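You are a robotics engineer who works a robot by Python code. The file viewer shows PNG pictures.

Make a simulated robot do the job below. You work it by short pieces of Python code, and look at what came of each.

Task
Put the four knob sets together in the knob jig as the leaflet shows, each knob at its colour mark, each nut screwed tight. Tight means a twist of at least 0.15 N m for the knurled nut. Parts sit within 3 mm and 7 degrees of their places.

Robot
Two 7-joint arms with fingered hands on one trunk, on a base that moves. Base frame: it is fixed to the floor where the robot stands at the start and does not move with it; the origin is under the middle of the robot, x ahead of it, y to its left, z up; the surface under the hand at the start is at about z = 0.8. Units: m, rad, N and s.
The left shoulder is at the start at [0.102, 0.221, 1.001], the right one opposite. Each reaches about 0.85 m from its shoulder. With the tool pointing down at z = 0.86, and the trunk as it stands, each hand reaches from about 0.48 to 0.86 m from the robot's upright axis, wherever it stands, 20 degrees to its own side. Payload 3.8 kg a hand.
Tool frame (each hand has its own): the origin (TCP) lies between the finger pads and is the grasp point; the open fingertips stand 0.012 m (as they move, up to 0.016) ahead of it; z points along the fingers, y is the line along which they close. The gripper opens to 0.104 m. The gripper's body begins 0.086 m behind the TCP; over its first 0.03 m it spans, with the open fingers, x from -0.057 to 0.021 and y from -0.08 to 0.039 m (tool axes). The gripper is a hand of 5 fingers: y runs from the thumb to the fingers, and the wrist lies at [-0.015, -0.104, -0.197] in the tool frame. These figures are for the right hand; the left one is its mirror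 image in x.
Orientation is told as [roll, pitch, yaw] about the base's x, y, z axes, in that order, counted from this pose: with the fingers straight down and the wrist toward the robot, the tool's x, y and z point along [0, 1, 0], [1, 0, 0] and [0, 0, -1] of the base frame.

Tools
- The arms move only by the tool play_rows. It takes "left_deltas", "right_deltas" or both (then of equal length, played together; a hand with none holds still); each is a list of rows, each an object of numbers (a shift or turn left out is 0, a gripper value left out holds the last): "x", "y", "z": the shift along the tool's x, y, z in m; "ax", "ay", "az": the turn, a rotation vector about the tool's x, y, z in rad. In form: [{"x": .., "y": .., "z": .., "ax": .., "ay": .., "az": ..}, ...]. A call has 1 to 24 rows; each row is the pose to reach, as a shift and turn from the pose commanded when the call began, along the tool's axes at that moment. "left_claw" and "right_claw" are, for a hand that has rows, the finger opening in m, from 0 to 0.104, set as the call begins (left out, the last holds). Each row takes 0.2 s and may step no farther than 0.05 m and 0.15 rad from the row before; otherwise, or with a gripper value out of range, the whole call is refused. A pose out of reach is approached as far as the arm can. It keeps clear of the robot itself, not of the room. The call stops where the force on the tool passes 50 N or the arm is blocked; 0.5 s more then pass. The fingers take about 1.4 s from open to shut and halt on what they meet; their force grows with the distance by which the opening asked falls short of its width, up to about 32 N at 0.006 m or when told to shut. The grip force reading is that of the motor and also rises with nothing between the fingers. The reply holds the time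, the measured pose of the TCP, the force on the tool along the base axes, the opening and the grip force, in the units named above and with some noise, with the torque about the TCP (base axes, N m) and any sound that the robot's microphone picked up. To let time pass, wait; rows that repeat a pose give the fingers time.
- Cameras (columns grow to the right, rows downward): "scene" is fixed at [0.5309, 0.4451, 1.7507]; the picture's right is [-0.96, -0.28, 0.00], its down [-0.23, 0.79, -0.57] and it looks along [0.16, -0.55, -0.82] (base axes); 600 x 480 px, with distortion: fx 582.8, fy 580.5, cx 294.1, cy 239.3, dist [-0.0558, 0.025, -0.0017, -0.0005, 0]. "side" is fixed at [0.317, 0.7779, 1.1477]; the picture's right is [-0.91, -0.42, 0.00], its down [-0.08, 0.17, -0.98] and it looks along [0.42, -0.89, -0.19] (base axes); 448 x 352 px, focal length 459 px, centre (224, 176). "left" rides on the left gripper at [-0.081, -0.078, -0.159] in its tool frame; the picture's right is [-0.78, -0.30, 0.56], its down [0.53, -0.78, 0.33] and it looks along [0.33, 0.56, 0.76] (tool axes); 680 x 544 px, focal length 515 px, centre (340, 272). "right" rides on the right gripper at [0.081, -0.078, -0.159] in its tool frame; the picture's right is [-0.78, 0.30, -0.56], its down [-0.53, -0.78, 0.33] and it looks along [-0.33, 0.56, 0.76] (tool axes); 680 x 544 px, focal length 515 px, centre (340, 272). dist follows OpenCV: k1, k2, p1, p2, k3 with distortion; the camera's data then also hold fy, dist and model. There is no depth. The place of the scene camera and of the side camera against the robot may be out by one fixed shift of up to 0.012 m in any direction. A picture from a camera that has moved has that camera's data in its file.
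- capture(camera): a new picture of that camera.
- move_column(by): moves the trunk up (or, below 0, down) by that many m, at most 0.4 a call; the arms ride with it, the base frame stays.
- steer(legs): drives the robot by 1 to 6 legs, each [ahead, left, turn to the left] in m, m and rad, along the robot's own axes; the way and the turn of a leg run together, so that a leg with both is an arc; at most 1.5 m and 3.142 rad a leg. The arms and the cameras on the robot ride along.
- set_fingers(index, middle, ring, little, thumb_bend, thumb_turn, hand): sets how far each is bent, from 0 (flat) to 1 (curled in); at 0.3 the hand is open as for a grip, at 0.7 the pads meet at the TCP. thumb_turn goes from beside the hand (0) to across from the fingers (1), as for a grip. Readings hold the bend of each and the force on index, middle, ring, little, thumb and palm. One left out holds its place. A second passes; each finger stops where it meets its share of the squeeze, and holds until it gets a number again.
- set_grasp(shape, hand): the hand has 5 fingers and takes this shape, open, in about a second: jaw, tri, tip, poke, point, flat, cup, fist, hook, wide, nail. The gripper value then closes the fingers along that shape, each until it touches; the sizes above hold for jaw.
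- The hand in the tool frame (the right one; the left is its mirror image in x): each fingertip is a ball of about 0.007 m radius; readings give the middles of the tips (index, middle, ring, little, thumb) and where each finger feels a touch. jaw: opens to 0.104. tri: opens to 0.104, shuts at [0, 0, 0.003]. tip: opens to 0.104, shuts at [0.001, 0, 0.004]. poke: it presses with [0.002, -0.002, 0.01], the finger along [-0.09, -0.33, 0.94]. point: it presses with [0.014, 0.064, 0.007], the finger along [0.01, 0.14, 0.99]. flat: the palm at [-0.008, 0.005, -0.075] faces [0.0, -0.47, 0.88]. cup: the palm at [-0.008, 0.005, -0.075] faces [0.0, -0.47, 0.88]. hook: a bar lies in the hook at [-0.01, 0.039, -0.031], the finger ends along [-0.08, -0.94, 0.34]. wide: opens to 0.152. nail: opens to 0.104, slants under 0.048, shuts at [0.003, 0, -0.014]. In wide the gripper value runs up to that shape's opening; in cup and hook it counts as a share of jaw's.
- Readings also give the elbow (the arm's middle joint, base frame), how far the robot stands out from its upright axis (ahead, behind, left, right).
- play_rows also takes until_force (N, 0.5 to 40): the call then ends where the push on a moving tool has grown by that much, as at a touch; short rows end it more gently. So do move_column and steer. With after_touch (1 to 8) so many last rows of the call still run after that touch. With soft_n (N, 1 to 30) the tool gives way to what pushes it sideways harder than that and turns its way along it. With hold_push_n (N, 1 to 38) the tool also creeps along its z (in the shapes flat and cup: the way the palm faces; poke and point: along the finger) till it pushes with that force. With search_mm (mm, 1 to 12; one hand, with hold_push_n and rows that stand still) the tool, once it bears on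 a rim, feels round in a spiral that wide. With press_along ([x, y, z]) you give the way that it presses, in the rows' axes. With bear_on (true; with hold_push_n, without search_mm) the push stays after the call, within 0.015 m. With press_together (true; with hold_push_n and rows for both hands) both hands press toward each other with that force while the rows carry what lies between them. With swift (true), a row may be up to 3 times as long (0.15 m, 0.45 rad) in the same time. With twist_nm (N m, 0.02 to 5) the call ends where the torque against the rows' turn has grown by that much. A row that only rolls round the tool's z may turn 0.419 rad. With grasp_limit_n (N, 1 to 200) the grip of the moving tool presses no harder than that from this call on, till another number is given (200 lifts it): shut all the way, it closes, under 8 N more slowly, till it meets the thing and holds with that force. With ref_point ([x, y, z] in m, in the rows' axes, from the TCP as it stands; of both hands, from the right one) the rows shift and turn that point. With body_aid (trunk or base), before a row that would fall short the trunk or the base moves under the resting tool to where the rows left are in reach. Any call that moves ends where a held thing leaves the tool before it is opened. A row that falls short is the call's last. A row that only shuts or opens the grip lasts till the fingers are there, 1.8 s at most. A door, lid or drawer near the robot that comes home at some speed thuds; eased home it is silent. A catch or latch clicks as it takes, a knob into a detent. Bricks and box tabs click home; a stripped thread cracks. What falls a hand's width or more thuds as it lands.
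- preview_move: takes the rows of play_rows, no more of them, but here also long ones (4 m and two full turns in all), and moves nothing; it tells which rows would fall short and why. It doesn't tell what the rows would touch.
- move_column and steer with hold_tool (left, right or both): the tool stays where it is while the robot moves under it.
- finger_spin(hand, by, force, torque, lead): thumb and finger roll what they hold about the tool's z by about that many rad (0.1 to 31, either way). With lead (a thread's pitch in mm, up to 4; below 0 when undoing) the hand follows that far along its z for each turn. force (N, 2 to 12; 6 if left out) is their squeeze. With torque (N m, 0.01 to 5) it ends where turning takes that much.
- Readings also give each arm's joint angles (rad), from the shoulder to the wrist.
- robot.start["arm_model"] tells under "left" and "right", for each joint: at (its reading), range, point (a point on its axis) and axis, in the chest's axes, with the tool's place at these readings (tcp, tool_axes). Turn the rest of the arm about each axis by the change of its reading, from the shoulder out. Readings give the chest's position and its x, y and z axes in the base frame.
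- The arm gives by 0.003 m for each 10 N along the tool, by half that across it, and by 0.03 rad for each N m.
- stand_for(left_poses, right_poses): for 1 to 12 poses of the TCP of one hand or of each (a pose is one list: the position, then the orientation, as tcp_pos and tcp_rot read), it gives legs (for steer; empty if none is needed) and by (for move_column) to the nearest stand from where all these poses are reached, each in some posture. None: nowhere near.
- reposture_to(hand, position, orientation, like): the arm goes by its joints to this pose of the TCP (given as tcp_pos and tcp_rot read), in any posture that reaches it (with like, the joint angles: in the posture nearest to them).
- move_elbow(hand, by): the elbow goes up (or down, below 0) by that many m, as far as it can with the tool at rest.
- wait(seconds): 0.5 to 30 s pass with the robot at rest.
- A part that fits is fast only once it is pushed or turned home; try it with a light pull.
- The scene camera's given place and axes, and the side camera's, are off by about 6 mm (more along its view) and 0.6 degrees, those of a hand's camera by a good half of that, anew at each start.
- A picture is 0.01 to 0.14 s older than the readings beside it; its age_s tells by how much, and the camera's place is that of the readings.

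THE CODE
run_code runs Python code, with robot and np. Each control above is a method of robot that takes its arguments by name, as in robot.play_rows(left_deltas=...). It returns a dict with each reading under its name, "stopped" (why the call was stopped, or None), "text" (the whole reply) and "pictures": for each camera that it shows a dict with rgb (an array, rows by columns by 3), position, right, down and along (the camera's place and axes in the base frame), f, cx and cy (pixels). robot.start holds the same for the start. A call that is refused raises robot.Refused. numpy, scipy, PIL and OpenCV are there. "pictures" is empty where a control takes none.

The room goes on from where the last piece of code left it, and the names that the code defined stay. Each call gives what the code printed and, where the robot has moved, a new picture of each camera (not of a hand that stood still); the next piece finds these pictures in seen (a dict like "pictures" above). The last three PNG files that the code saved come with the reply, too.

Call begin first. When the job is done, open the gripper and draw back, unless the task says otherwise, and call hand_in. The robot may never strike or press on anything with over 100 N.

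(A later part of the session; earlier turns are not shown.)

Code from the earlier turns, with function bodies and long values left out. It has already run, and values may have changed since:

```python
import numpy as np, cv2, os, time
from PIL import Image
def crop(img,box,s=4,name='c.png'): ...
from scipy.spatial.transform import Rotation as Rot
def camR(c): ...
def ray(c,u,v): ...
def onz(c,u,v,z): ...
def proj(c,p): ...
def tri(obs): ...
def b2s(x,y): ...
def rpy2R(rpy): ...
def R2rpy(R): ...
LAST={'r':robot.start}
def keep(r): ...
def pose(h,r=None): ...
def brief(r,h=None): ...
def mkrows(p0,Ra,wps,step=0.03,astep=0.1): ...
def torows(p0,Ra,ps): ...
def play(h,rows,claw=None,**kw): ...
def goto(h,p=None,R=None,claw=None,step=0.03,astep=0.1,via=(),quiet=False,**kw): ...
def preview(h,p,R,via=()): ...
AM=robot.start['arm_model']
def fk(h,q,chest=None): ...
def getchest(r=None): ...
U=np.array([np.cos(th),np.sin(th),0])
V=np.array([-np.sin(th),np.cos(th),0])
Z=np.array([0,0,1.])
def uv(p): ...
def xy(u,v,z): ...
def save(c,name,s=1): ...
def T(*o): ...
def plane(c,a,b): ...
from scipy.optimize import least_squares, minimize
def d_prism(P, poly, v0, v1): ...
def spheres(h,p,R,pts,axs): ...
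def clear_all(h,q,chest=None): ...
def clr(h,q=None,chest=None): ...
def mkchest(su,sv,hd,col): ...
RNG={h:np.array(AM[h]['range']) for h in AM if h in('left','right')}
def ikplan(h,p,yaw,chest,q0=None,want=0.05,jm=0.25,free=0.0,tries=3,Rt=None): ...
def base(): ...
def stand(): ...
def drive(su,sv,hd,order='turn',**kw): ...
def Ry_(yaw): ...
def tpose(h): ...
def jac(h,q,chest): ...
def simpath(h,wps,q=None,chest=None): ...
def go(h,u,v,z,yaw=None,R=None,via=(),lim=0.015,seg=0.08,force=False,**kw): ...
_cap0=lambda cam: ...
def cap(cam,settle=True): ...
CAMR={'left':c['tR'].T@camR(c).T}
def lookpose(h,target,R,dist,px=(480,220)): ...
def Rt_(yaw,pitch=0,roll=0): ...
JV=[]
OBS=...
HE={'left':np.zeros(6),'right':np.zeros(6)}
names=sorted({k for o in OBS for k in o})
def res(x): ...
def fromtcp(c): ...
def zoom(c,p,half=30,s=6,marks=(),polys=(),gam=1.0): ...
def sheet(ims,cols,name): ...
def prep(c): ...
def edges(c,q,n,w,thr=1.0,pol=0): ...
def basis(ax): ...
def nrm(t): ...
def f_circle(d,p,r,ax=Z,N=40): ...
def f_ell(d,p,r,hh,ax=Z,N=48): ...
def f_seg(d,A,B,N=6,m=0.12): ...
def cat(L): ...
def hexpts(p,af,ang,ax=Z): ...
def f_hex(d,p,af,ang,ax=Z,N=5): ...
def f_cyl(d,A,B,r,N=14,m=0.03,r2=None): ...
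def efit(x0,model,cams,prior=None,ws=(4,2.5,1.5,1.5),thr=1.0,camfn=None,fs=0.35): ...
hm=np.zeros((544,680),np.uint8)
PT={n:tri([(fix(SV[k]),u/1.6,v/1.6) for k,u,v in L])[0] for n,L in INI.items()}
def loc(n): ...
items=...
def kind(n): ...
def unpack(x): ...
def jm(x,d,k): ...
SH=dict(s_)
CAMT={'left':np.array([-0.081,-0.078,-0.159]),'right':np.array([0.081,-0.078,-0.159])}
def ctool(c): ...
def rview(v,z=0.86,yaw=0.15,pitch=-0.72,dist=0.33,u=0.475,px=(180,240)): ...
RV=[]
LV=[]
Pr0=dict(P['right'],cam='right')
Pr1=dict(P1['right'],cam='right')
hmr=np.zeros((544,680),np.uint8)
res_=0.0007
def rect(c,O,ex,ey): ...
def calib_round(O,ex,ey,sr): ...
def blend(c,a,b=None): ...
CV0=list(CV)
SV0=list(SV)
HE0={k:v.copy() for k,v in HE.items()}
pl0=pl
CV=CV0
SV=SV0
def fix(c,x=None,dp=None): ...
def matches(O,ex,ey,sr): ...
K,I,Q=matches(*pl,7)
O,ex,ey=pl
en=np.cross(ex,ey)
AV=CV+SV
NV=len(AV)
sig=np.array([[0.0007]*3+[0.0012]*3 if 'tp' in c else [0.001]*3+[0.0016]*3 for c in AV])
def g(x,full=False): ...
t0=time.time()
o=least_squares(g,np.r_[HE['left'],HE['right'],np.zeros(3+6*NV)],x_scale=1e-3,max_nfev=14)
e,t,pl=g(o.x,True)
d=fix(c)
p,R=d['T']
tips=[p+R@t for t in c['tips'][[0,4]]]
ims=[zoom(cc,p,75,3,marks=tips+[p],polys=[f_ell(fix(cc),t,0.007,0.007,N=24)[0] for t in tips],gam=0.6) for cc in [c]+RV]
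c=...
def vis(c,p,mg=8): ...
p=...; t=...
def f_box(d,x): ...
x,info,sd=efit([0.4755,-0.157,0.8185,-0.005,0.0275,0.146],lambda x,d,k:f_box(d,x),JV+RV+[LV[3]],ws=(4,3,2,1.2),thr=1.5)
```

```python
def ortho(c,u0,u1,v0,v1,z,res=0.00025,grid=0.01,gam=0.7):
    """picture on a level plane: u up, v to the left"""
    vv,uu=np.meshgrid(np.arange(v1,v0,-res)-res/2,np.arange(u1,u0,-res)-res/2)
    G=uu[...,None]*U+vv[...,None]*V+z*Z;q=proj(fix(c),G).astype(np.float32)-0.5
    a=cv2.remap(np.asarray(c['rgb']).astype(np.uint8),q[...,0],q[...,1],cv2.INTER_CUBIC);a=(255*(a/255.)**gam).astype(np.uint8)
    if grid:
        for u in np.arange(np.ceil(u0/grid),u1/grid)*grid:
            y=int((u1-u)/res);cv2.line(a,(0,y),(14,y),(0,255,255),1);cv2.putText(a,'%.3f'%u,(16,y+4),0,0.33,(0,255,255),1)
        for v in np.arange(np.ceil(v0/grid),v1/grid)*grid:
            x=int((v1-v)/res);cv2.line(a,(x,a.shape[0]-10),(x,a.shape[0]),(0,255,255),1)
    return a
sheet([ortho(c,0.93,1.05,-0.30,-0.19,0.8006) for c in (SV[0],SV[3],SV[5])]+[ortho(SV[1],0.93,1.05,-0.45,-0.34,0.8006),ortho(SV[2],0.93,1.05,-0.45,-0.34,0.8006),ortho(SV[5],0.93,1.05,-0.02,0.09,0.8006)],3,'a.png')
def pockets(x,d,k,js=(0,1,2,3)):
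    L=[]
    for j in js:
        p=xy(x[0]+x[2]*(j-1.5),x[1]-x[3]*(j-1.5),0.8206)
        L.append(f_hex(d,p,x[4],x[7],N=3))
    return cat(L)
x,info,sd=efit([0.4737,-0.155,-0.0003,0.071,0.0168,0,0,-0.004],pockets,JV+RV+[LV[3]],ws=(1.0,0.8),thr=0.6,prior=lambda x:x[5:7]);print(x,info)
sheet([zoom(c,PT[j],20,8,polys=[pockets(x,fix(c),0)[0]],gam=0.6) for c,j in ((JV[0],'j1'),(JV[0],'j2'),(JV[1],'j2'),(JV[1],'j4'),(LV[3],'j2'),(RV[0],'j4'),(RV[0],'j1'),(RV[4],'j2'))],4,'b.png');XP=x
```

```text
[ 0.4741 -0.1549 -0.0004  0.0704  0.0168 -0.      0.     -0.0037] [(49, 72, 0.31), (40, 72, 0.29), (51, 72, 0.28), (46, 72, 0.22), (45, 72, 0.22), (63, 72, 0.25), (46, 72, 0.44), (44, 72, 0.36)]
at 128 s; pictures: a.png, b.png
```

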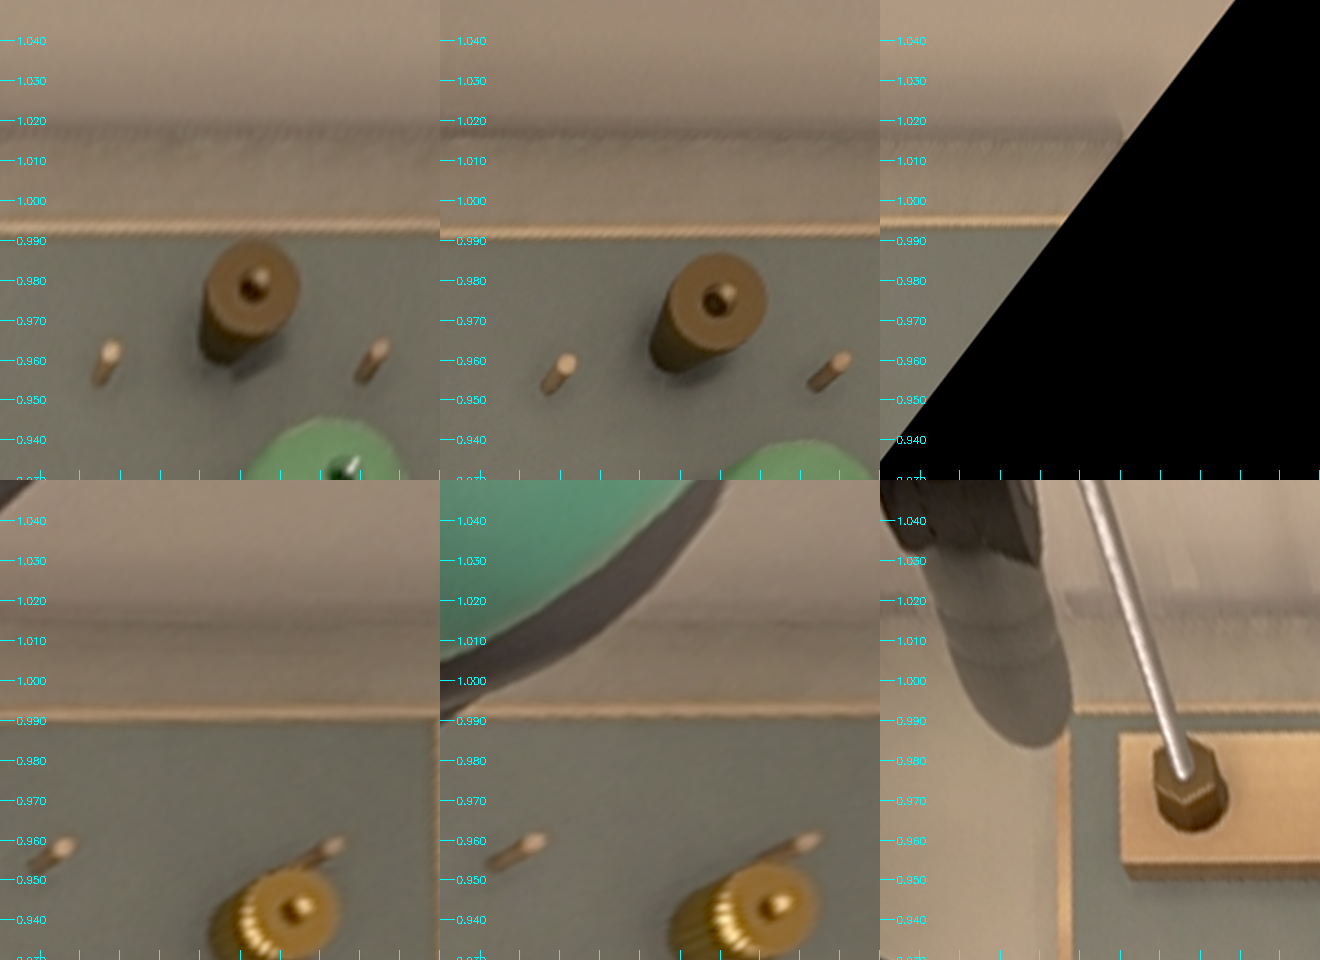

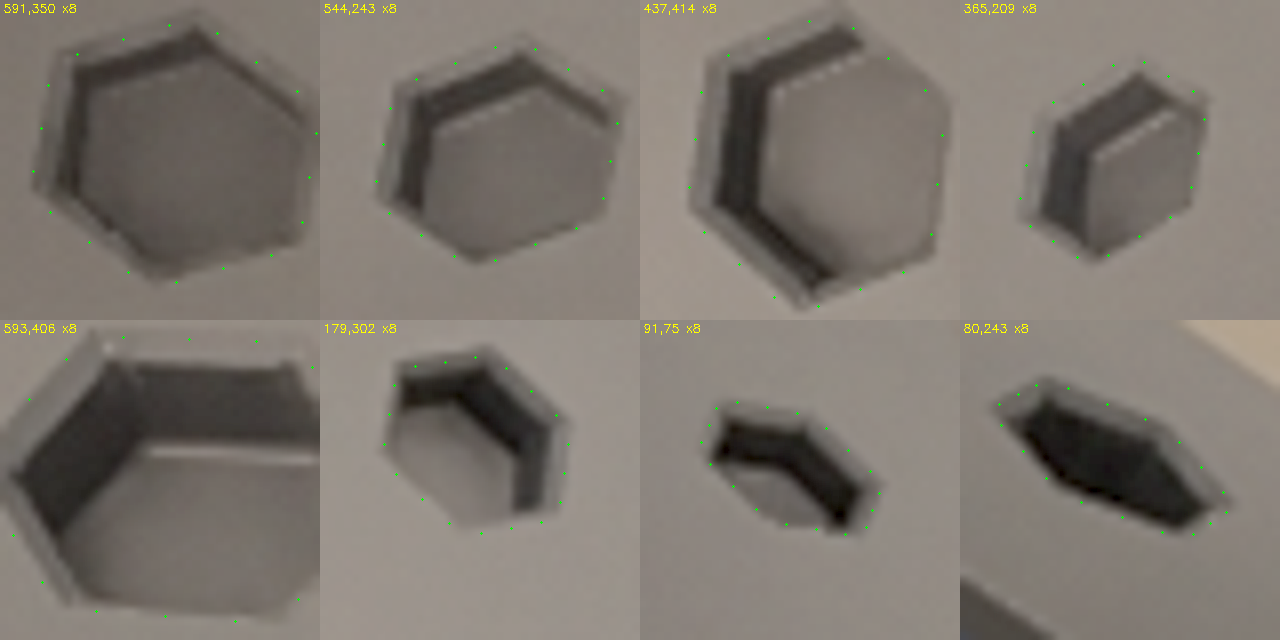

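```python
WALL=1.012
for j in range(4): PT[f'j{j+1}']=xy(XP[0]+XP[2]*(j-1.5),XP[1]-XP[3]*(j-1.5),0.8206)
AMN={h:dict(ax=[np.array(a)/np.linalg.norm(a) for a in AM[h]['axis']],pt=[np.array(a) for a in AM[h]['point']],at=np.array(AM[h]['at']),tcp=np.array(AM[h]['tcp']),ta=np.array(AM[h]['tool_axes']).T) for h in('left','right')}
def fk(h,q,chest=None):
    m=AMN[h];cp,cR=chest if chest is not None else getchest();Rm=cR;t=cp;pts=np.empty((7,3));axs=np.empty((7,3))
    for i in range(7):
        a=m['ax'][i];c=m['pt'][i];pts[i]=Rm@c+t;axs[i]=Rm@a
        Rm=Rm@cv2.Rodrigues(a*(q[i]-m['at'][i]))[0];t=pts[i]-Rm@c
    return Rm@m['tcp']+t,Rm@m['ta'],pts,axs
HL=[((0,0.012,-0.003),0.014,'tip'),((0,-0.015,-0.003),0.014,'tip'),((0,0.028,-0.03),0.014,'idx'),((0,0.028,-0.06),0.016,'idx'),((-0.04,0.015,-0.065),0.022,'lit'),((0,-0.04,-0.04),0.02,'thb'),
    ((-0.015,0.0,-0.095),0.042,'palm'),((-0.015,-0.035,-0.115),0.046,'palm'),((-0.015,-0.07,-0.15),0.047,'body'),((0.085,-0.084,-0.17),0.028,'cam'),((0.04,-0.085,-0.17),0.02,'cam')]
HP=np.array([a for a,_,_ in HL]);HRR=np.r_[[b for _,b,_ in HL],[0.045]*2,[0.04]*6,0.045,0.068,[0.055]*4];HN=[c for _,_,c in HL]+['wrist']*2+['fore']*7+['elbow']+['upper']*4
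TF=np.linspace(0,1,7)[:-1,None];TU=np.linspace(0,1,5)[:,None]
def spheres(h,p,R,pts,axs):
    w=pts[5];e=pts[3];s=pts[1]
    C=np.vstack([p+(HP*[1 if h=='right' else -1,1,1])@R.T,w-axs[5]*0.02,w+axs[5]*0.02,pts[4]+(w-pts[4])*TF,(e+pts[4])/2,e+(s-e)*TU])
    return C,HRR,HN
def optstand(h,p,yaw0,q0,st0,free=(0,1,0,1),want=0.05,yw=0.05,lift=0.04,lean=0.0):
    # x: q(7) yaw su sv hd col pitch roll
    st0=np.array(st0,float);fr=np.array(free,float)
    def f(x):
        ch=mkchest(*x[8:12]);D,nm,pp,R,pts=clear_all(h,x[:7],ch)
        mar=np.minimum(x[:7]-RNG[h][:,0],RNG[h][:,1]-x[:7]);mar[3]=min(x[3]-0.35,mar[3])
        Rg=Rt_(x[7],x[12],x[13])
        return np.r_[100*(pp-p),20*cv2.Rodrigues(Rg.T@R)[0].ravel(),20*np.maximum(0,want-D[:2].min(1)),20*np.maximum(0,0.025-D[2].min()),10*np.maximum(0,want-D[3].min()),np.maximum(0,0.25-mar),(x[7]-yaw0)*yw,0.01*(x[:7]-q0),(x[8:12]-st0)*np.where(fr>0,0.1,100),x[12:14]*(100 if lean==0 else lean)]
    lo=np.r_[RNG[h][:,0],-4,-0.2,-0.2,-3,-0.05,-0.5,-0.5];hi=np.r_[RNG[h][:,1],4,0.1,0.5,3,0.33,0.5,0.5]
    o=least_squares(f,np.r_[q0,yaw0,st0,0,0],bounds=(lo,hi),max_nfev=60);x=o.x;ch=mkchest(*x[8:12])
    return dict(q=np.round(x[:7],2),yaw=round(x[7],2),st=np.round(x[8:12],3),lean=np.round(x[12:],2),cost=round(o.cost,4),clr={k:v for k,v in clr(h,x[:7],ch).items() if k!='table'})
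t0=time.time();qs=np.array([1.5,1.1,-1.6,0.9,1.6,-0.9,-0.3])
for n,yw0,z in [('b1',-0.1,0.9),('b4',-0.1,0.9),('w1',-0.8,0.83),('w4',-1.2,0.83),('c1',-0.8,0.83),('c2',-1,0.83),('c3',-0.3,0.83),('c4',-1.6,0.83),('n1',-1,0.83),('n2',-1,0.83),('n3',-1,0.83),('n4',-1.6,0.83),('white',-1.5,0.83),('red',-1.6,0.83),('blue',-1.3,0.83),('green',-1.2,0.83)]:
    p=PT[n].copy();p[2]=z
    print(n,optstand('left',p,yw0,qs,(0.08,0.12,-1.03,0.2),yw=1 if n[0]=='b' and n!='blue' else 0.05))
print(time.time()-t0)
```

```text
b1 {'q': array([ 1.32,  1.21, -1.69,  0.79,  1.27, -0.73,  0.88]), 'yaw': np.float64(-0.0), 'st': array([ 0.08 ,  0.038, -1.03 ,  0.219]), 'lean': array([-0.,  0.]), 'cost': np.float64(0.0734), 'clr': {'hook': (0.169, 'cam'), 'knob': (0.033, 'palm'), 'wall': (0.018, 'idx')}}
b4 {'q': array([ 1.61,  0.93, -1.66,  0.6 ,  1.25, -0.91,  0.76]), 'yaw': np.float64(-0.11), 'st': array([ 0.08 ,  0.052, -1.03 ,  0.146]), 'lean': array([-0.,  0.]), 'cost': np.float64(0.0144), 'clr': {'hook': (0.107, 'wrist'), 'knob': (0.175, 'wrist'), 'wall': (0.017, 'idx')}}
w1 {'q': array([ 1.17,  1.05, -1.7 ,  1.03,  1.07, -0.53,  0.91]), 'yaw': np.float64(-0.53), 'st': array([ 0.08 ,  0.202, -1.03 ,  0.236]), 'lean': array([0., 0.]), 'cost': np.float64(0.0093), 'clr': {'hook': (0.12, 'cam'), 'knob': (0.043, 'palm'), 'wall': (0.135, 'lit')}}
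w4 {'q': array([ 1.38,  1.1 , -1.51,  0.93,  2.01, -0.75, -0.7 ]), 'yaw': np.float64(-1.33), 'st': array([ 0.08 ,  0.089, -1.03 ,  0.147]), 'lean': array([-0., -0.]), 'cost': np.float64(0.0001), 'clr': {'hook': (0.05, 'cam'), 'knob': (0.117, 'wrist'), 'wall': (0.124, 'lit')}}
c1 {'q': array([ 1.33,  1.11, -1.65,  0.86,  1.76, -0.54, -0.07]), 'yaw': np.float64(-0.79), 'st': array([ 0.08 ,  0.112, -1.03 ,  0.179]), 'lean': array([0., 0.]), 'cost': np.float64(0.0), 'clr': {'hook': (0.094, 'cam'), 'knob': (0.058, 'wrist'), 'wall': (0.069, 'lit')}}
c2 {'q': array([ 1.41,  1.08, -1.47,  0.78,  2.04, -0.82, -0.77]), 'yaw': np.float64(-1.27), 'st': array([ 0.08 ,  0.048, -1.03 ,  0.134]), 'lean': array([-0., -0.]), 'cost': np.float64(0.0002), 'clr': {'hook': (0.05, 'cam'), 'knob': (0.124, 'wrist'), 'wall': (0.085, 'lit')}}
c3 {'q': array([ 1.7 ,  0.98, -1.38,  0.76,  1.02, -1.08,  0.8 ]), 'yaw': np.float64(-0.12), 'st': array([ 0.08 ,  0.004, -1.03 ,  0.047]), 'lean': array([-0., -0.]), 'cost': np.float64(0.017), 'clr': {'hook': (0.049, 'fore'), 'knob': (0.205, 'fore'), 'wall': (0.016, 'palm')}}
c4 {'q': array([ 1.59,  1.02, -1.2 ,  0.8 ,  1.9 , -1.21, -1.  ]), 'yaw': np.float64(-1.69), 'st': array([ 0.08 , -0.041, -1.03 ,  0.05 ]), 'lean': array([-0., -0.]), 'cost': np.float64(0.0667), 'clr': {'hook': (0.032, 'cam'), 'knob': (0.219, 'fore'), 'wall': (0.099, 'wrist')}}
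n1 {'q': array([ 1.34,  1.06, -1.62,  0.86,  1.7 , -0.56, -0.05]), 'yaw': np.float64(-0.85), 'st': array([ 0.08 ,  0.101, -1.03 ,  0.177]), 'lean': array([0., 0.]), 'cost': np.float64(0.0), 'clr': {'hook': (0.05, 'cam'), 'knob': (0.1, 'wrist'), 'wall': (0.086, 'lit')}}
n2 {'q': array([ 1.39,  0.97, -1.6 ,  0.68,  1.61, -0.62,  0.11]), 'yaw': np.float64(-0.65), 'st': array([ 0.08 ,  0.061, -1.03 ,  0.159]), 'lean': array([-0.,  0.]), 'cost': np.float64(0.0002), 'clr': {'hook': (0.065, 'cam'), 'knob': (0.135, 'wrist'), 'wall': (0.048, 'lit')}}
n3 {'q': array([ 2.25,  1.12, -1.76,  0.89,  1.69, -1.05, -0.11]), 'yaw': np.float64(-0.89), 'st': array([ 0.082, -0.096, -1.03 , -0.05 ]), 'lean': array([-0., -0.]), 'cost': np.float64(0.4498), 'clr': {'hook': (0.005, 'fore'), 'knob': (0.228, 'elbow'), 'wall': (0.024, 'lit')}}
n4 {'q': array([ 1.82,  1.03, -1.46,  0.98,  1.81, -1.01, -0.5 ]), 'yaw': np.float64(-1.4), 'st': array([ 0.081, -0.045, -1.03 ,  0.021]), 'lean': array([-0., -0.]), 'cost': np.float64(0.5315), 'clr': {'hook': (0.0, 'fore'), 'knob': (0.229, 'elbow'), 'wall': (0.127, 'lit')}}
white {'q': array([ 1.43,  1.1 , -1.29,  0.78,  2.09, -1.19, -1.26]), 'yaw': np.float64(-1.8), 'st': array([ 0.08 , -0.001, -1.03 ,  0.102]), 'lean': array([-0., -0.]), 'cost': np.float64(0.0003), 'clr': {'hook': (0.05, 'cam'), 'knob': (0.166, 'fore'), 'wall': (0.098, 'wrist')}}
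red {'q': array([ 1.4 ,  1.04, -1.19,  0.67,  2.04, -1.32, -1.4 ]), 'yaw': np.float64(-1.92), 'st': array([ 0.08 , -0.07 , -1.03 ,  0.104]), 'lean': array([-0.,  0.]), 'cost': np.float64(0.0024), 'clr': {'hook': (0.047, 'fore'), 'knob': (0.218, 'fore'), 'wall': (0.088, 'wrist')}}
blue {'q': array([ 1.84,  1.07, -1.45,  0.81,  1.87, -1.07, -0.64]), 'yaw': np.float64(-1.31), 'st': array([ 0.08 , -0.03 , -1.03 ,  0.015]), 'lean': array([-0., -0.]), 'cost': np.float64(0.0003), 'clr': {'hook': (0.05, 'fore'), 'knob': (0.201, 'fore'), 'wall': (0.067, 'lit')}}
green {'q': array([ 1.53,  0.96, -1.43,  0.62,  1.81, -0.83, -0.46]), 'yaw': np.float64(-1.03), 'st': array([ 0.08 ,  0.015, -1.03 ,  0.101]), 'lean': array([-0.,  0.]), 'cost': np.float64(0.0002), 'clr': {'hook': (0.061, 'cam'), 'knob': (0.187, 'fore'), 'wall': (0.049, 'lit')}}
7.978816270828247
at 128 s; pictures: none, as the robot has not moved
```

```python
go('left',0.474,-0.12,0.89,-1.15,via=[(0.51,-0.09,0.94,Rt_(-1.1,-0.2))])
def both():
    a=cap('left');b=cap('right',False);return a,b
ims=[];ims2=[];FT=[]
for w in (0.045,0.022,0.012,0.006):
    r=play('left',[{}]*3,claw=w);a,b=both();r=LAST['r'];FT.append((a,b))
    print(w,r['left_width'],r['left_finger_force'],a['tips'][[0,4]].tolist(),r['left_finger forces'])
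    p,R=fix(a)['T'];tips=[p+R@t for t in a['tips'][[0,4]]]
    ims.append(zoom(a,p,58,3,marks=tips+[p],polys=[f_ell(fix(a),t,0.007,0.007,N=24)[0] for t in tips],gam=0.6))
    ims2.append(zoom(b,p,58,3,marks=tips+[p],polys=[f_ell(fix(b),t,0.007,0.007,N=24)[0] for t in tips],gam=0.6))
sheet(ims+ims2,4,'a.png')
r=play('left',[{}]*3,claw=0.024)
```

```text
left at [ 0.4729 -0.1183  0.89  ] -1.155 {'hook': (0.091, 'lit'), 'knob': (0.316, 'elbow'), 'wall': (0.387, 'elbow'), 'table': (0.202, 'wrist')} q [0.981, 1.312, -1.367, 2.271, 0.581, -0.981, 1.101]
0.045 0.0444 0.0 [[-0.0005, 0.0309, 0.0036], [0.0005, -0.0303, 0.003]] [0.1, 0.0, 0.1, 0.0, 0.1, 0.0]
0.022 0.0221 0.1 [[0.0003, 0.0184, 0.0038], [0.0006, -0.0185, 0.0031]] [0.0, 0.0, 0.0, 0.0, 0.0, 0.1]
0.012 0.0129 0.1 [[-0.0006, 0.0128, 0.0038], [-0.0005, -0.013, 0.0033]] [0.1, 0.0, 0.1, 0.1, 0.0, 0.0]
0.006 0.0043 0.1 [[-0.0005, 0.0096, 0.0046], [0.0001, -0.0116, 0.0031]] [0.1, 0.1, 0.0, 0.1, 0.0, 0.0]
at 139 s; pictures: scene, left, side, a.png
```

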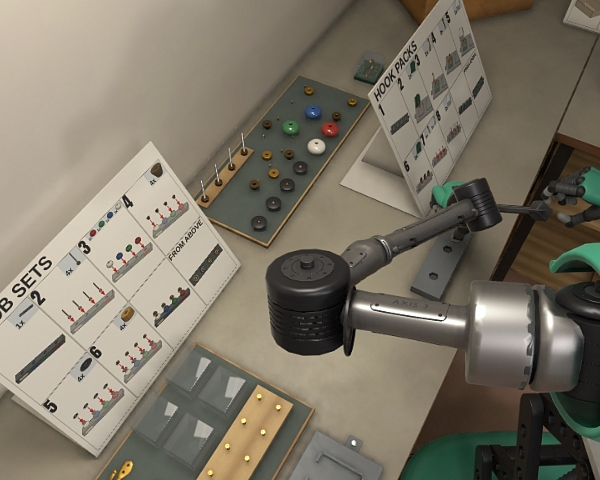

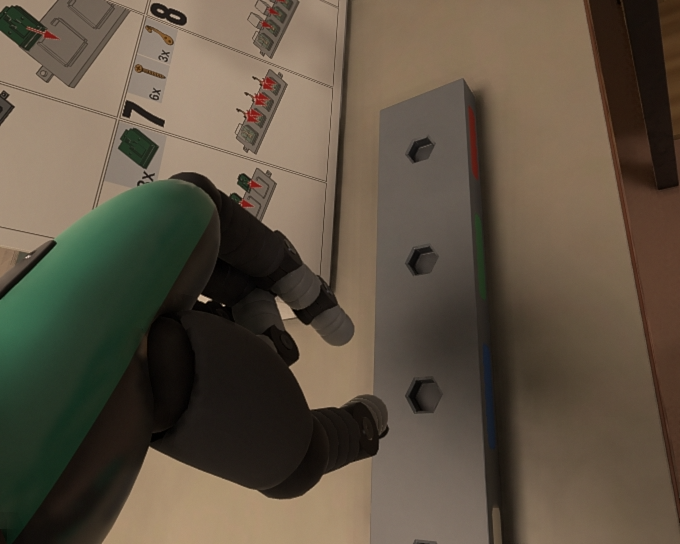

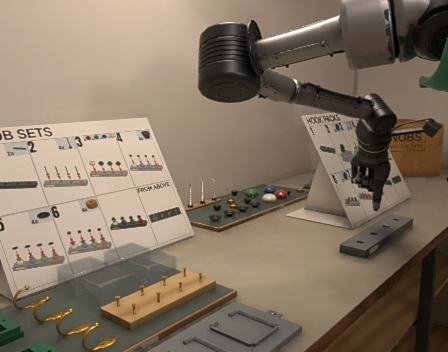

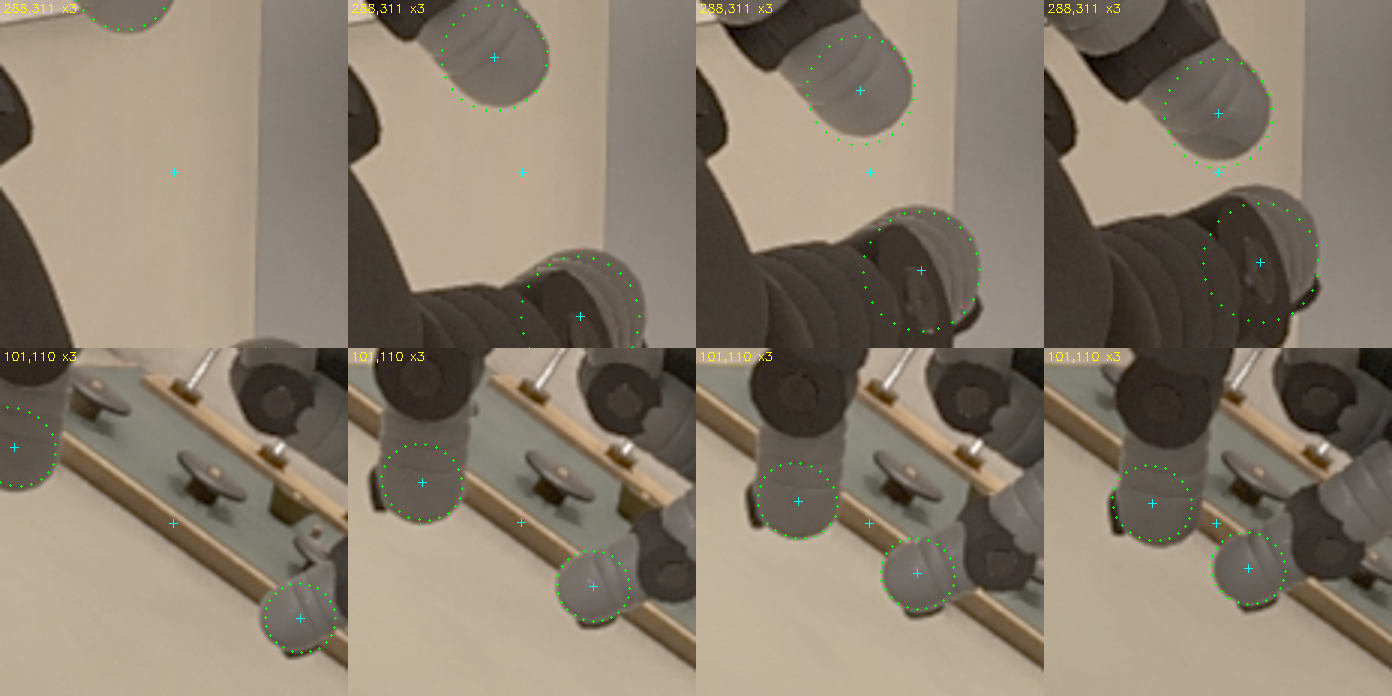

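```python
def col(): return -LAST['r']['trunk travel left (down, up)'][0]-0.1
def setcol(c,hold='both'):
    d=c-col()
    if abs(d)>0.008:
        r=keep(robot.move_column(by=float(d),hold_tool=hold));print('col',round(col(),3),r['stopped'])
go('left',0.72,-0.02,0.98,-0.6,via=[(0.50,-0.08,0.97,-1.15)])
drive(0.08,0.05,-1.03,hold_tool='left');setcol(0.16)
print(tpose('left'),tpose('right'),clr('left'))
b=uv(PT['b2'])
go('left',0.90,b[1],0.93,-0.1);H1=cap('left')
go('left',b[0],b[1],0.905,-0.1,lim=0.012);H2=cap('left')
save(H2,'a.png',2)
```

```text
left at [ 0.7168 -0.0188  0.9798] -0.595 {'hook': (0.13, 'palm'), 'knob': (0.157, 'lit'), 'wall': (0.238, 'lit'), 'table': (0.292, 'wrist')} q [1.052, 1.663, -1.168, 1.946, 1.03, -0.942, 0.946]
stand [ 0.0836  0.0488 -1.0329] None [0.489, 0.382, 0.577, 0.471] None
col 0.16 None
(array([ 0.7181, -0.0208,  0.9821]), np.float64(-0.5949085754687995)) (array([ 0.3455, -0.3059,  0.9031]), np.float64(0.15209142453120048)) {'hook': (0.129, 'palm'), 'knob': (0.156, 'lit'), 'wall': (0.236, 'lit'), 'table': (0.294, 'wrist')}
left at [ 0.8991 -0.0452  0.93  ] -0.095 {'hook': (0.105, 'cam'), 'knob': (0.083, 'lit'), 'wall': (0.066, 'idx'), 'table': (0.243, 'wrist')} q [1.126, 1.398, -1.091, 1.274, 0.993, -1.065, 0.946]
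left at [ 0.951  -0.0456  0.9052] -0.098 {'hook': (0.148, 'cam'), 'knob': (0.079, 'palm'), 'wall': (0.017, 'idx'), 'table': (0.218, 'wrist')} q [1.162, 1.211, -1.068, 0.908, 0.998, -0.963, 0.744]
at 152 s; pictures: scene, right, left, side, a.png
```

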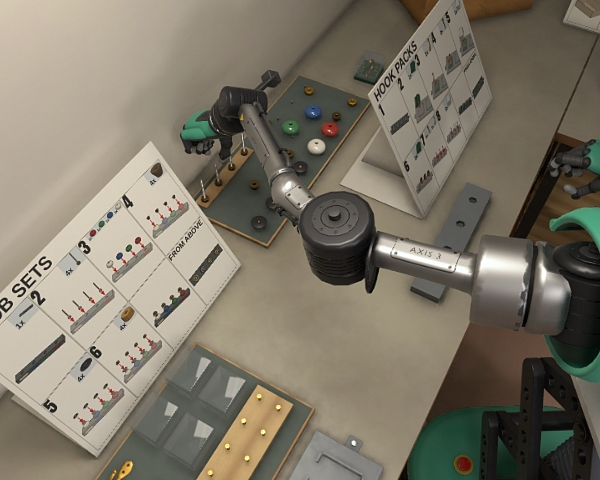

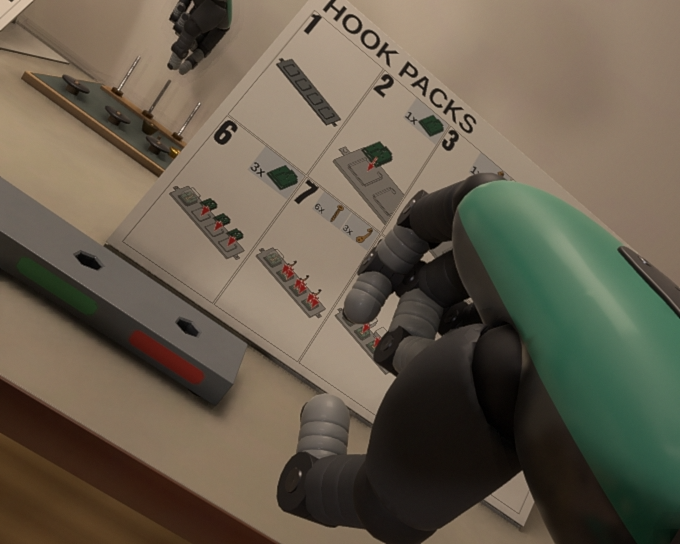

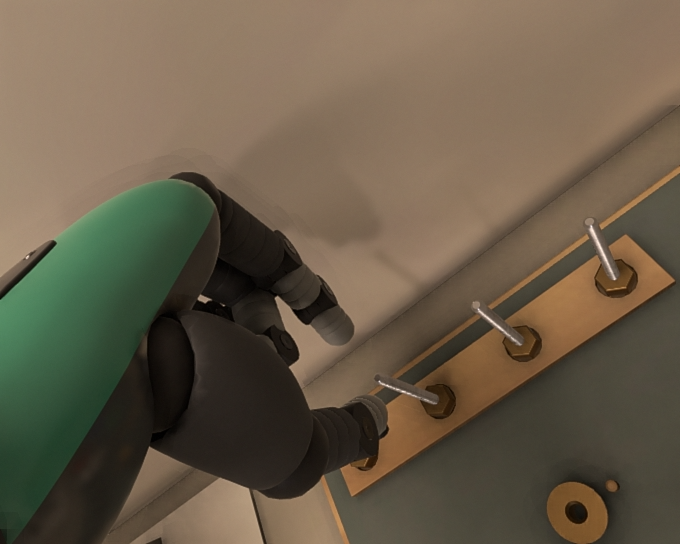

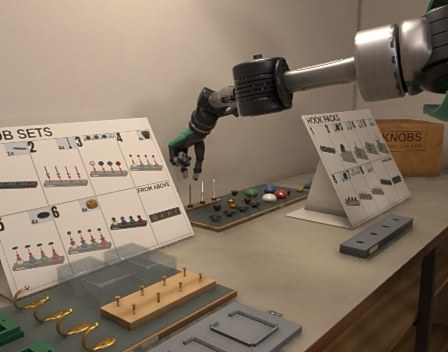

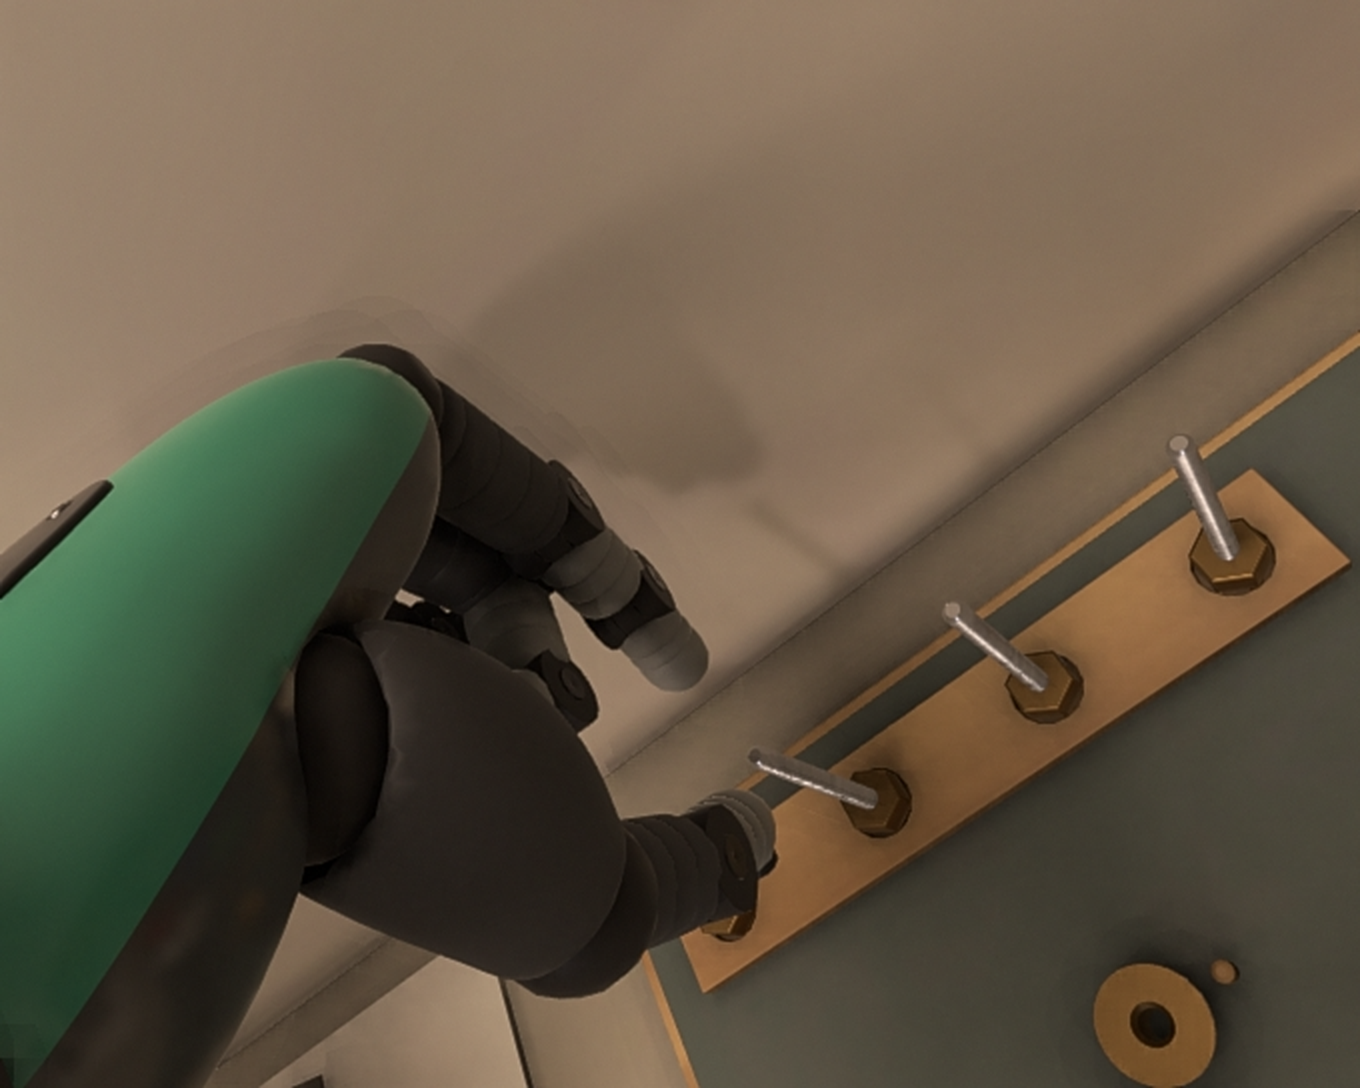

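```python
hm2=np.zeros((544,680),np.uint8)
cv2.fillPoly(hm2,[np.array([(0,280),(100,195),(180,165),(215,180),(300,225),(345,290),(358,325),(345,349),(305,340),(310,400),(365,390),(392,405),(392,440),(330,482),(290,505),(150,460),(100,544),(0,544)],np.int32)],1)
for c in (H1,H2): c['mask']=hm2>0
def boltm(d,b,ang,t):
    return cat([f_hex(d,b,0.014,ang,N=4),f_cyl(d,b+(t-b)*0.08,b+(t-b)*0.95,0.0025,N=10)])
ims=[];BOLT={}
for i,px in ((2,(756,755)),(3,(952,610)),(4,(1179,443))):
    b=PT[f'b{i}'].copy();b[2]=0.826;b=xy(0.9515,uv(b)[1],0.826)
    x,info,sd=efit(np.r_[b,0],lambda x,d,k:f_hex(d,x[:3],0.014,x[3]),[H1,H2,SV[5],SV[3]],ws=(2.5,1.5,1.0),thr=1);b=x[:3]
    o_,d_=ray(fix(H2),px[0]/2,px[1]/2);s=((b-o_)[:2]@d_[:2])/(d_[:2]@d_[:2]);t=o_+s*d_
    print(i,uv(b),x[3],info,'tip',uv(t));BOLT[i]=(b,x[3],t)
    ims+=[zoom(c,(b+t)/2,45,4,marks=[t],polys=[boltm(fix(c),b,x[3],t)[0]],gam=0.7) for c in (H1,H2,SV[5])]
sheet(ims,3,'a.png');print(uv(fix(H2)['T'][0]),uv(H2['tp']))
```

```text
2 [ 0.9527 -0.0442  0.8234] 0.004176942238149647 [(30, 30, 0.47), (27, 30, 0.21), (30, 30, 0.16), (30, 30, 0.43)] tip [ 0.9529 -0.0444  0.8794]
3 [ 0.9532 -0.0941  0.8233] -0.0005676813223185221 [(28, 30, 0.64), (29, 30, 0.29), (30, 30, 0.14), (19, 30, 0.24)] tip [ 0.9533 -0.0942  0.8796]
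4 [ 0.9536 -0.1444  0.8232] 0.019100712954539096 [(29, 30, 0.59), (25, 30, 0.42), (30, 30, 0.51), (30, 30, 0.42)] tip [ 0.9536 -0.1444  0.8796]
[ 0.9509 -0.0446  0.9048] [ 0.951  -0.0455  0.9047]
at 152 s; pictures: a.png
```

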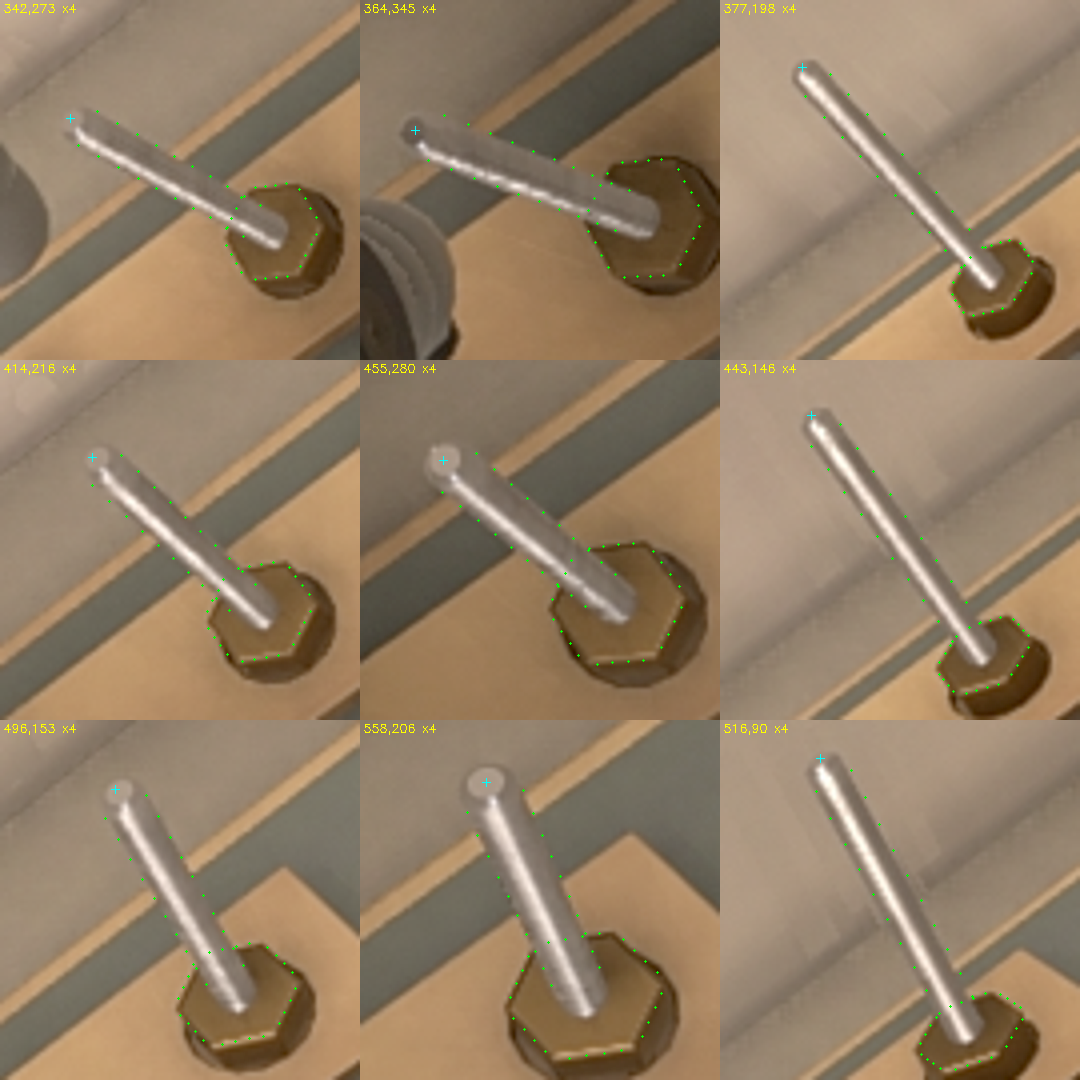

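```python
def rel(h,T,p,R=None,step=0.01,astep=0.08,hold=1,**kw):
    """move so that the tool, believed at T, comes to (p,R)"""
    p0,Ra=T;R=Ra if R is None else R
    ps=mkrows(p0,Ra,[(np.asarray(p,float),R)],step,astep);ps+=[ps[-1]]*hold
    assert len(ps)<=24
    r=play(h,torows(p0,Ra,ps),**kw)
    if r['stopped']:print('STOP',r['stopped'])
    snd(r);return r
def snd(r):
    for l in r['text'].split('\n'):
        if 'sound' in l or 'heard' in l: print('  >>',l)
def shift(h,du=0,dv=0,dz=0,**kw):
    T=pose(h);return rel(h,T,T[0]+xy(du,dv,dz),**kw)
b,ang,t=BOLT[2];T=fix(H2)['T']
r=rel('left',T,np.r_[t[:2],0.872],Ry_(-0.1),until_force=4);brief(r,'left')
H3=cap('left');H3['mask']=hm2>0
x,info,sd=efit(np.r_[b,0],lambda x,d,k:boltm(d,x[:3],x[3],x[:3]+Z*0.056),[H3],ws=(2.5,1.5,1.0),thr=1,prior=lambda x:np.r_[(x[2]-b[2])*1e4]);T=fix(H3)['T']
print(uv(x[:3]),x[3],info,'tool',uv(T[0]),'in tool',T[1].T@(x[:3]+Z*0.045-T[0]))
Image.fromarray(zoom(H3,T[0]-Z*0.015,70,6,marks=[T[0]-Z*0.0035,x[:3]+Z*0.056],polys=[boltm(fix(H3),x[:3],x[3],x[:3]+Z*0.056)[0]],gam=0.7)).save('a.png')
```

```text
left t 154.0 p [0.9143, -0.2754, 0.8718] rot [0.0, -0.004, -0.344] F [-0.6, 0.1, 1.4] M [-0.03, 0.01, 0.0] w 0.0226 gf 0.1 stop None
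[ 0.9536 -0.0447  0.8234] -0.02601651922530425 [(38, 44, 0.18)] tool [ 0.9544 -0.0442  0.8715] in tool [-0.0005 -0.0007  0.0031]
at 154 s; pictures: scene, left, side, a.png
```

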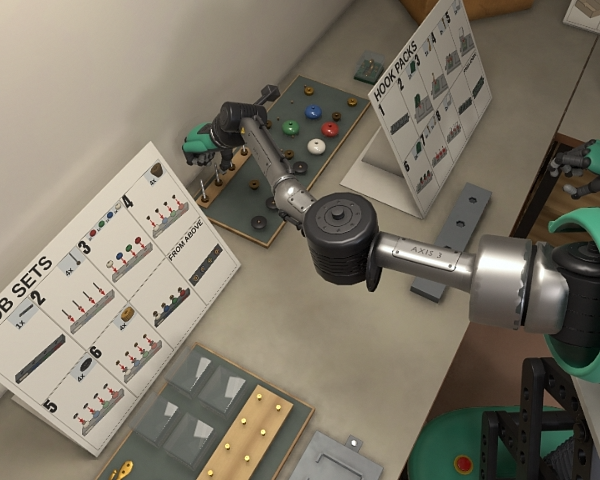

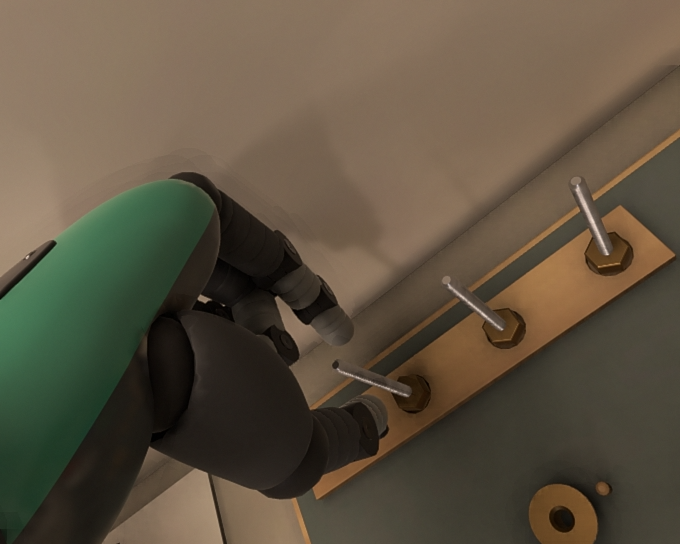

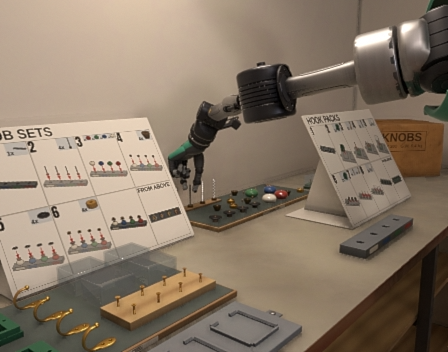

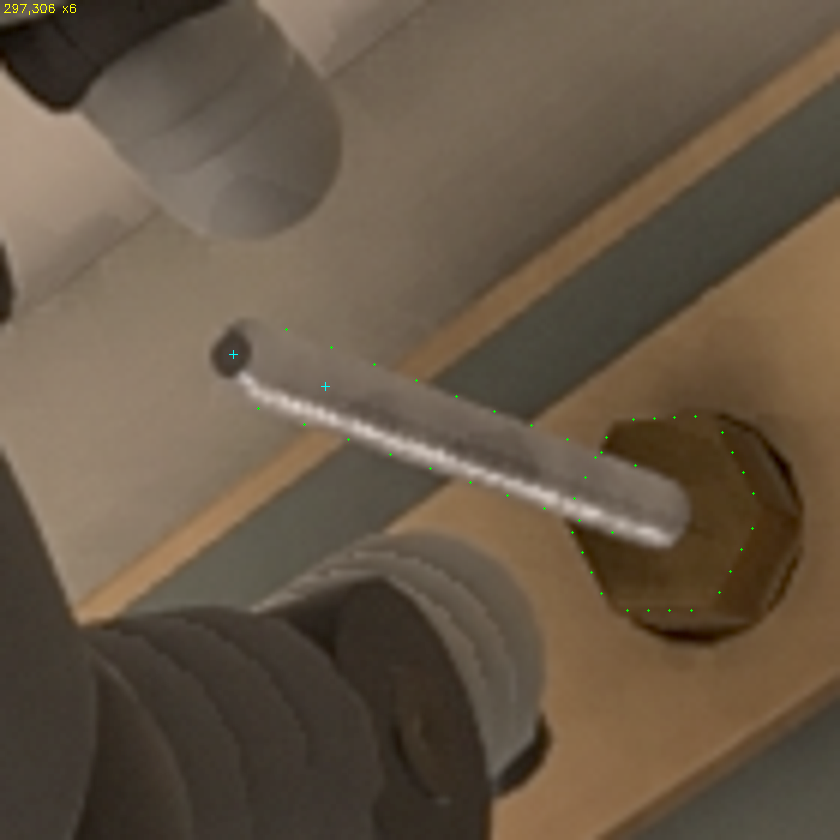

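```python
def fing(r,h='left'):
    print('  w',r[h+'_width'],'gf',r[h+'_finger_force'],'ff',r[h+'_finger forces'],'tips',r[h+'_fingertips'][0],r[h+'_fingertips'][4],'F',r.get(h+'_mean force',r[h+'_force']),r['stopped']);snd(r)
r=play('left',[dict(x=-0.0003,y=-0.0006)]*2)
r=play('left',[{}]*3,claw=0.011);fing(r)
r=play('left',[{}]*5,claw=0.0,grasp_limit_n=12);fing(r)
G1=cap('left');fing(LAST['r'])
r=shift('left',dz=0.02,step=0.005);fing(r)
G2=cap('left');fing(LAST['r'])
sheet([zoom(c,(375,378),70,5,gam=0.7) for c in (G1,G2)],2,'a.png')
```

```text
w 0.0098 gf 0.1 ff [0.0, 0.0, 0.1, 0.1, 0.1, 0.1] tips [-0.0016, 0.0117, 0.0027] [0.0002, -0.0134, 0.0031] F [0.13, 0.0, 0.12] None
  w 0.0001 gf 12.0 ff [0.0, 0.0, 0.0, 0.0, 0.0, 0.0] tips [-0.0035, 0.0034, 0.0035] [0.0007, -0.0064, 0.0032] F [-0.17, -0.06, 0.08] None
  w 0.0001 gf 12.3 ff [0.0, 0.0, 0.0, 0.0, 0.0, 0.1] tips [-0.0035, 0.0034, 0.0035] [0.0007, -0.0064, 0.0032] F [0.2, -0.28, -0.09] None
  w 0.0001 gf 11.7 ff [0.1, 0.0, 0.0, 0.0, 0.0, 0.0] tips [-0.0035, 0.0034, 0.0035] [0.0007, -0.0064, 0.0032] F [0.2, 0.4, 0.0] None
  w 0.0001 gf 11.7 ff [0.1, 0.0, 0.0, 0.0, 0.0, 0.0] tips [-0.0035, 0.0034, 0.0035] [0.0007, -0.0064, 0.0032] F [-0.02, 0.17, 0.11] None
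at 161 s; pictures: scene, left, side, a.png
```

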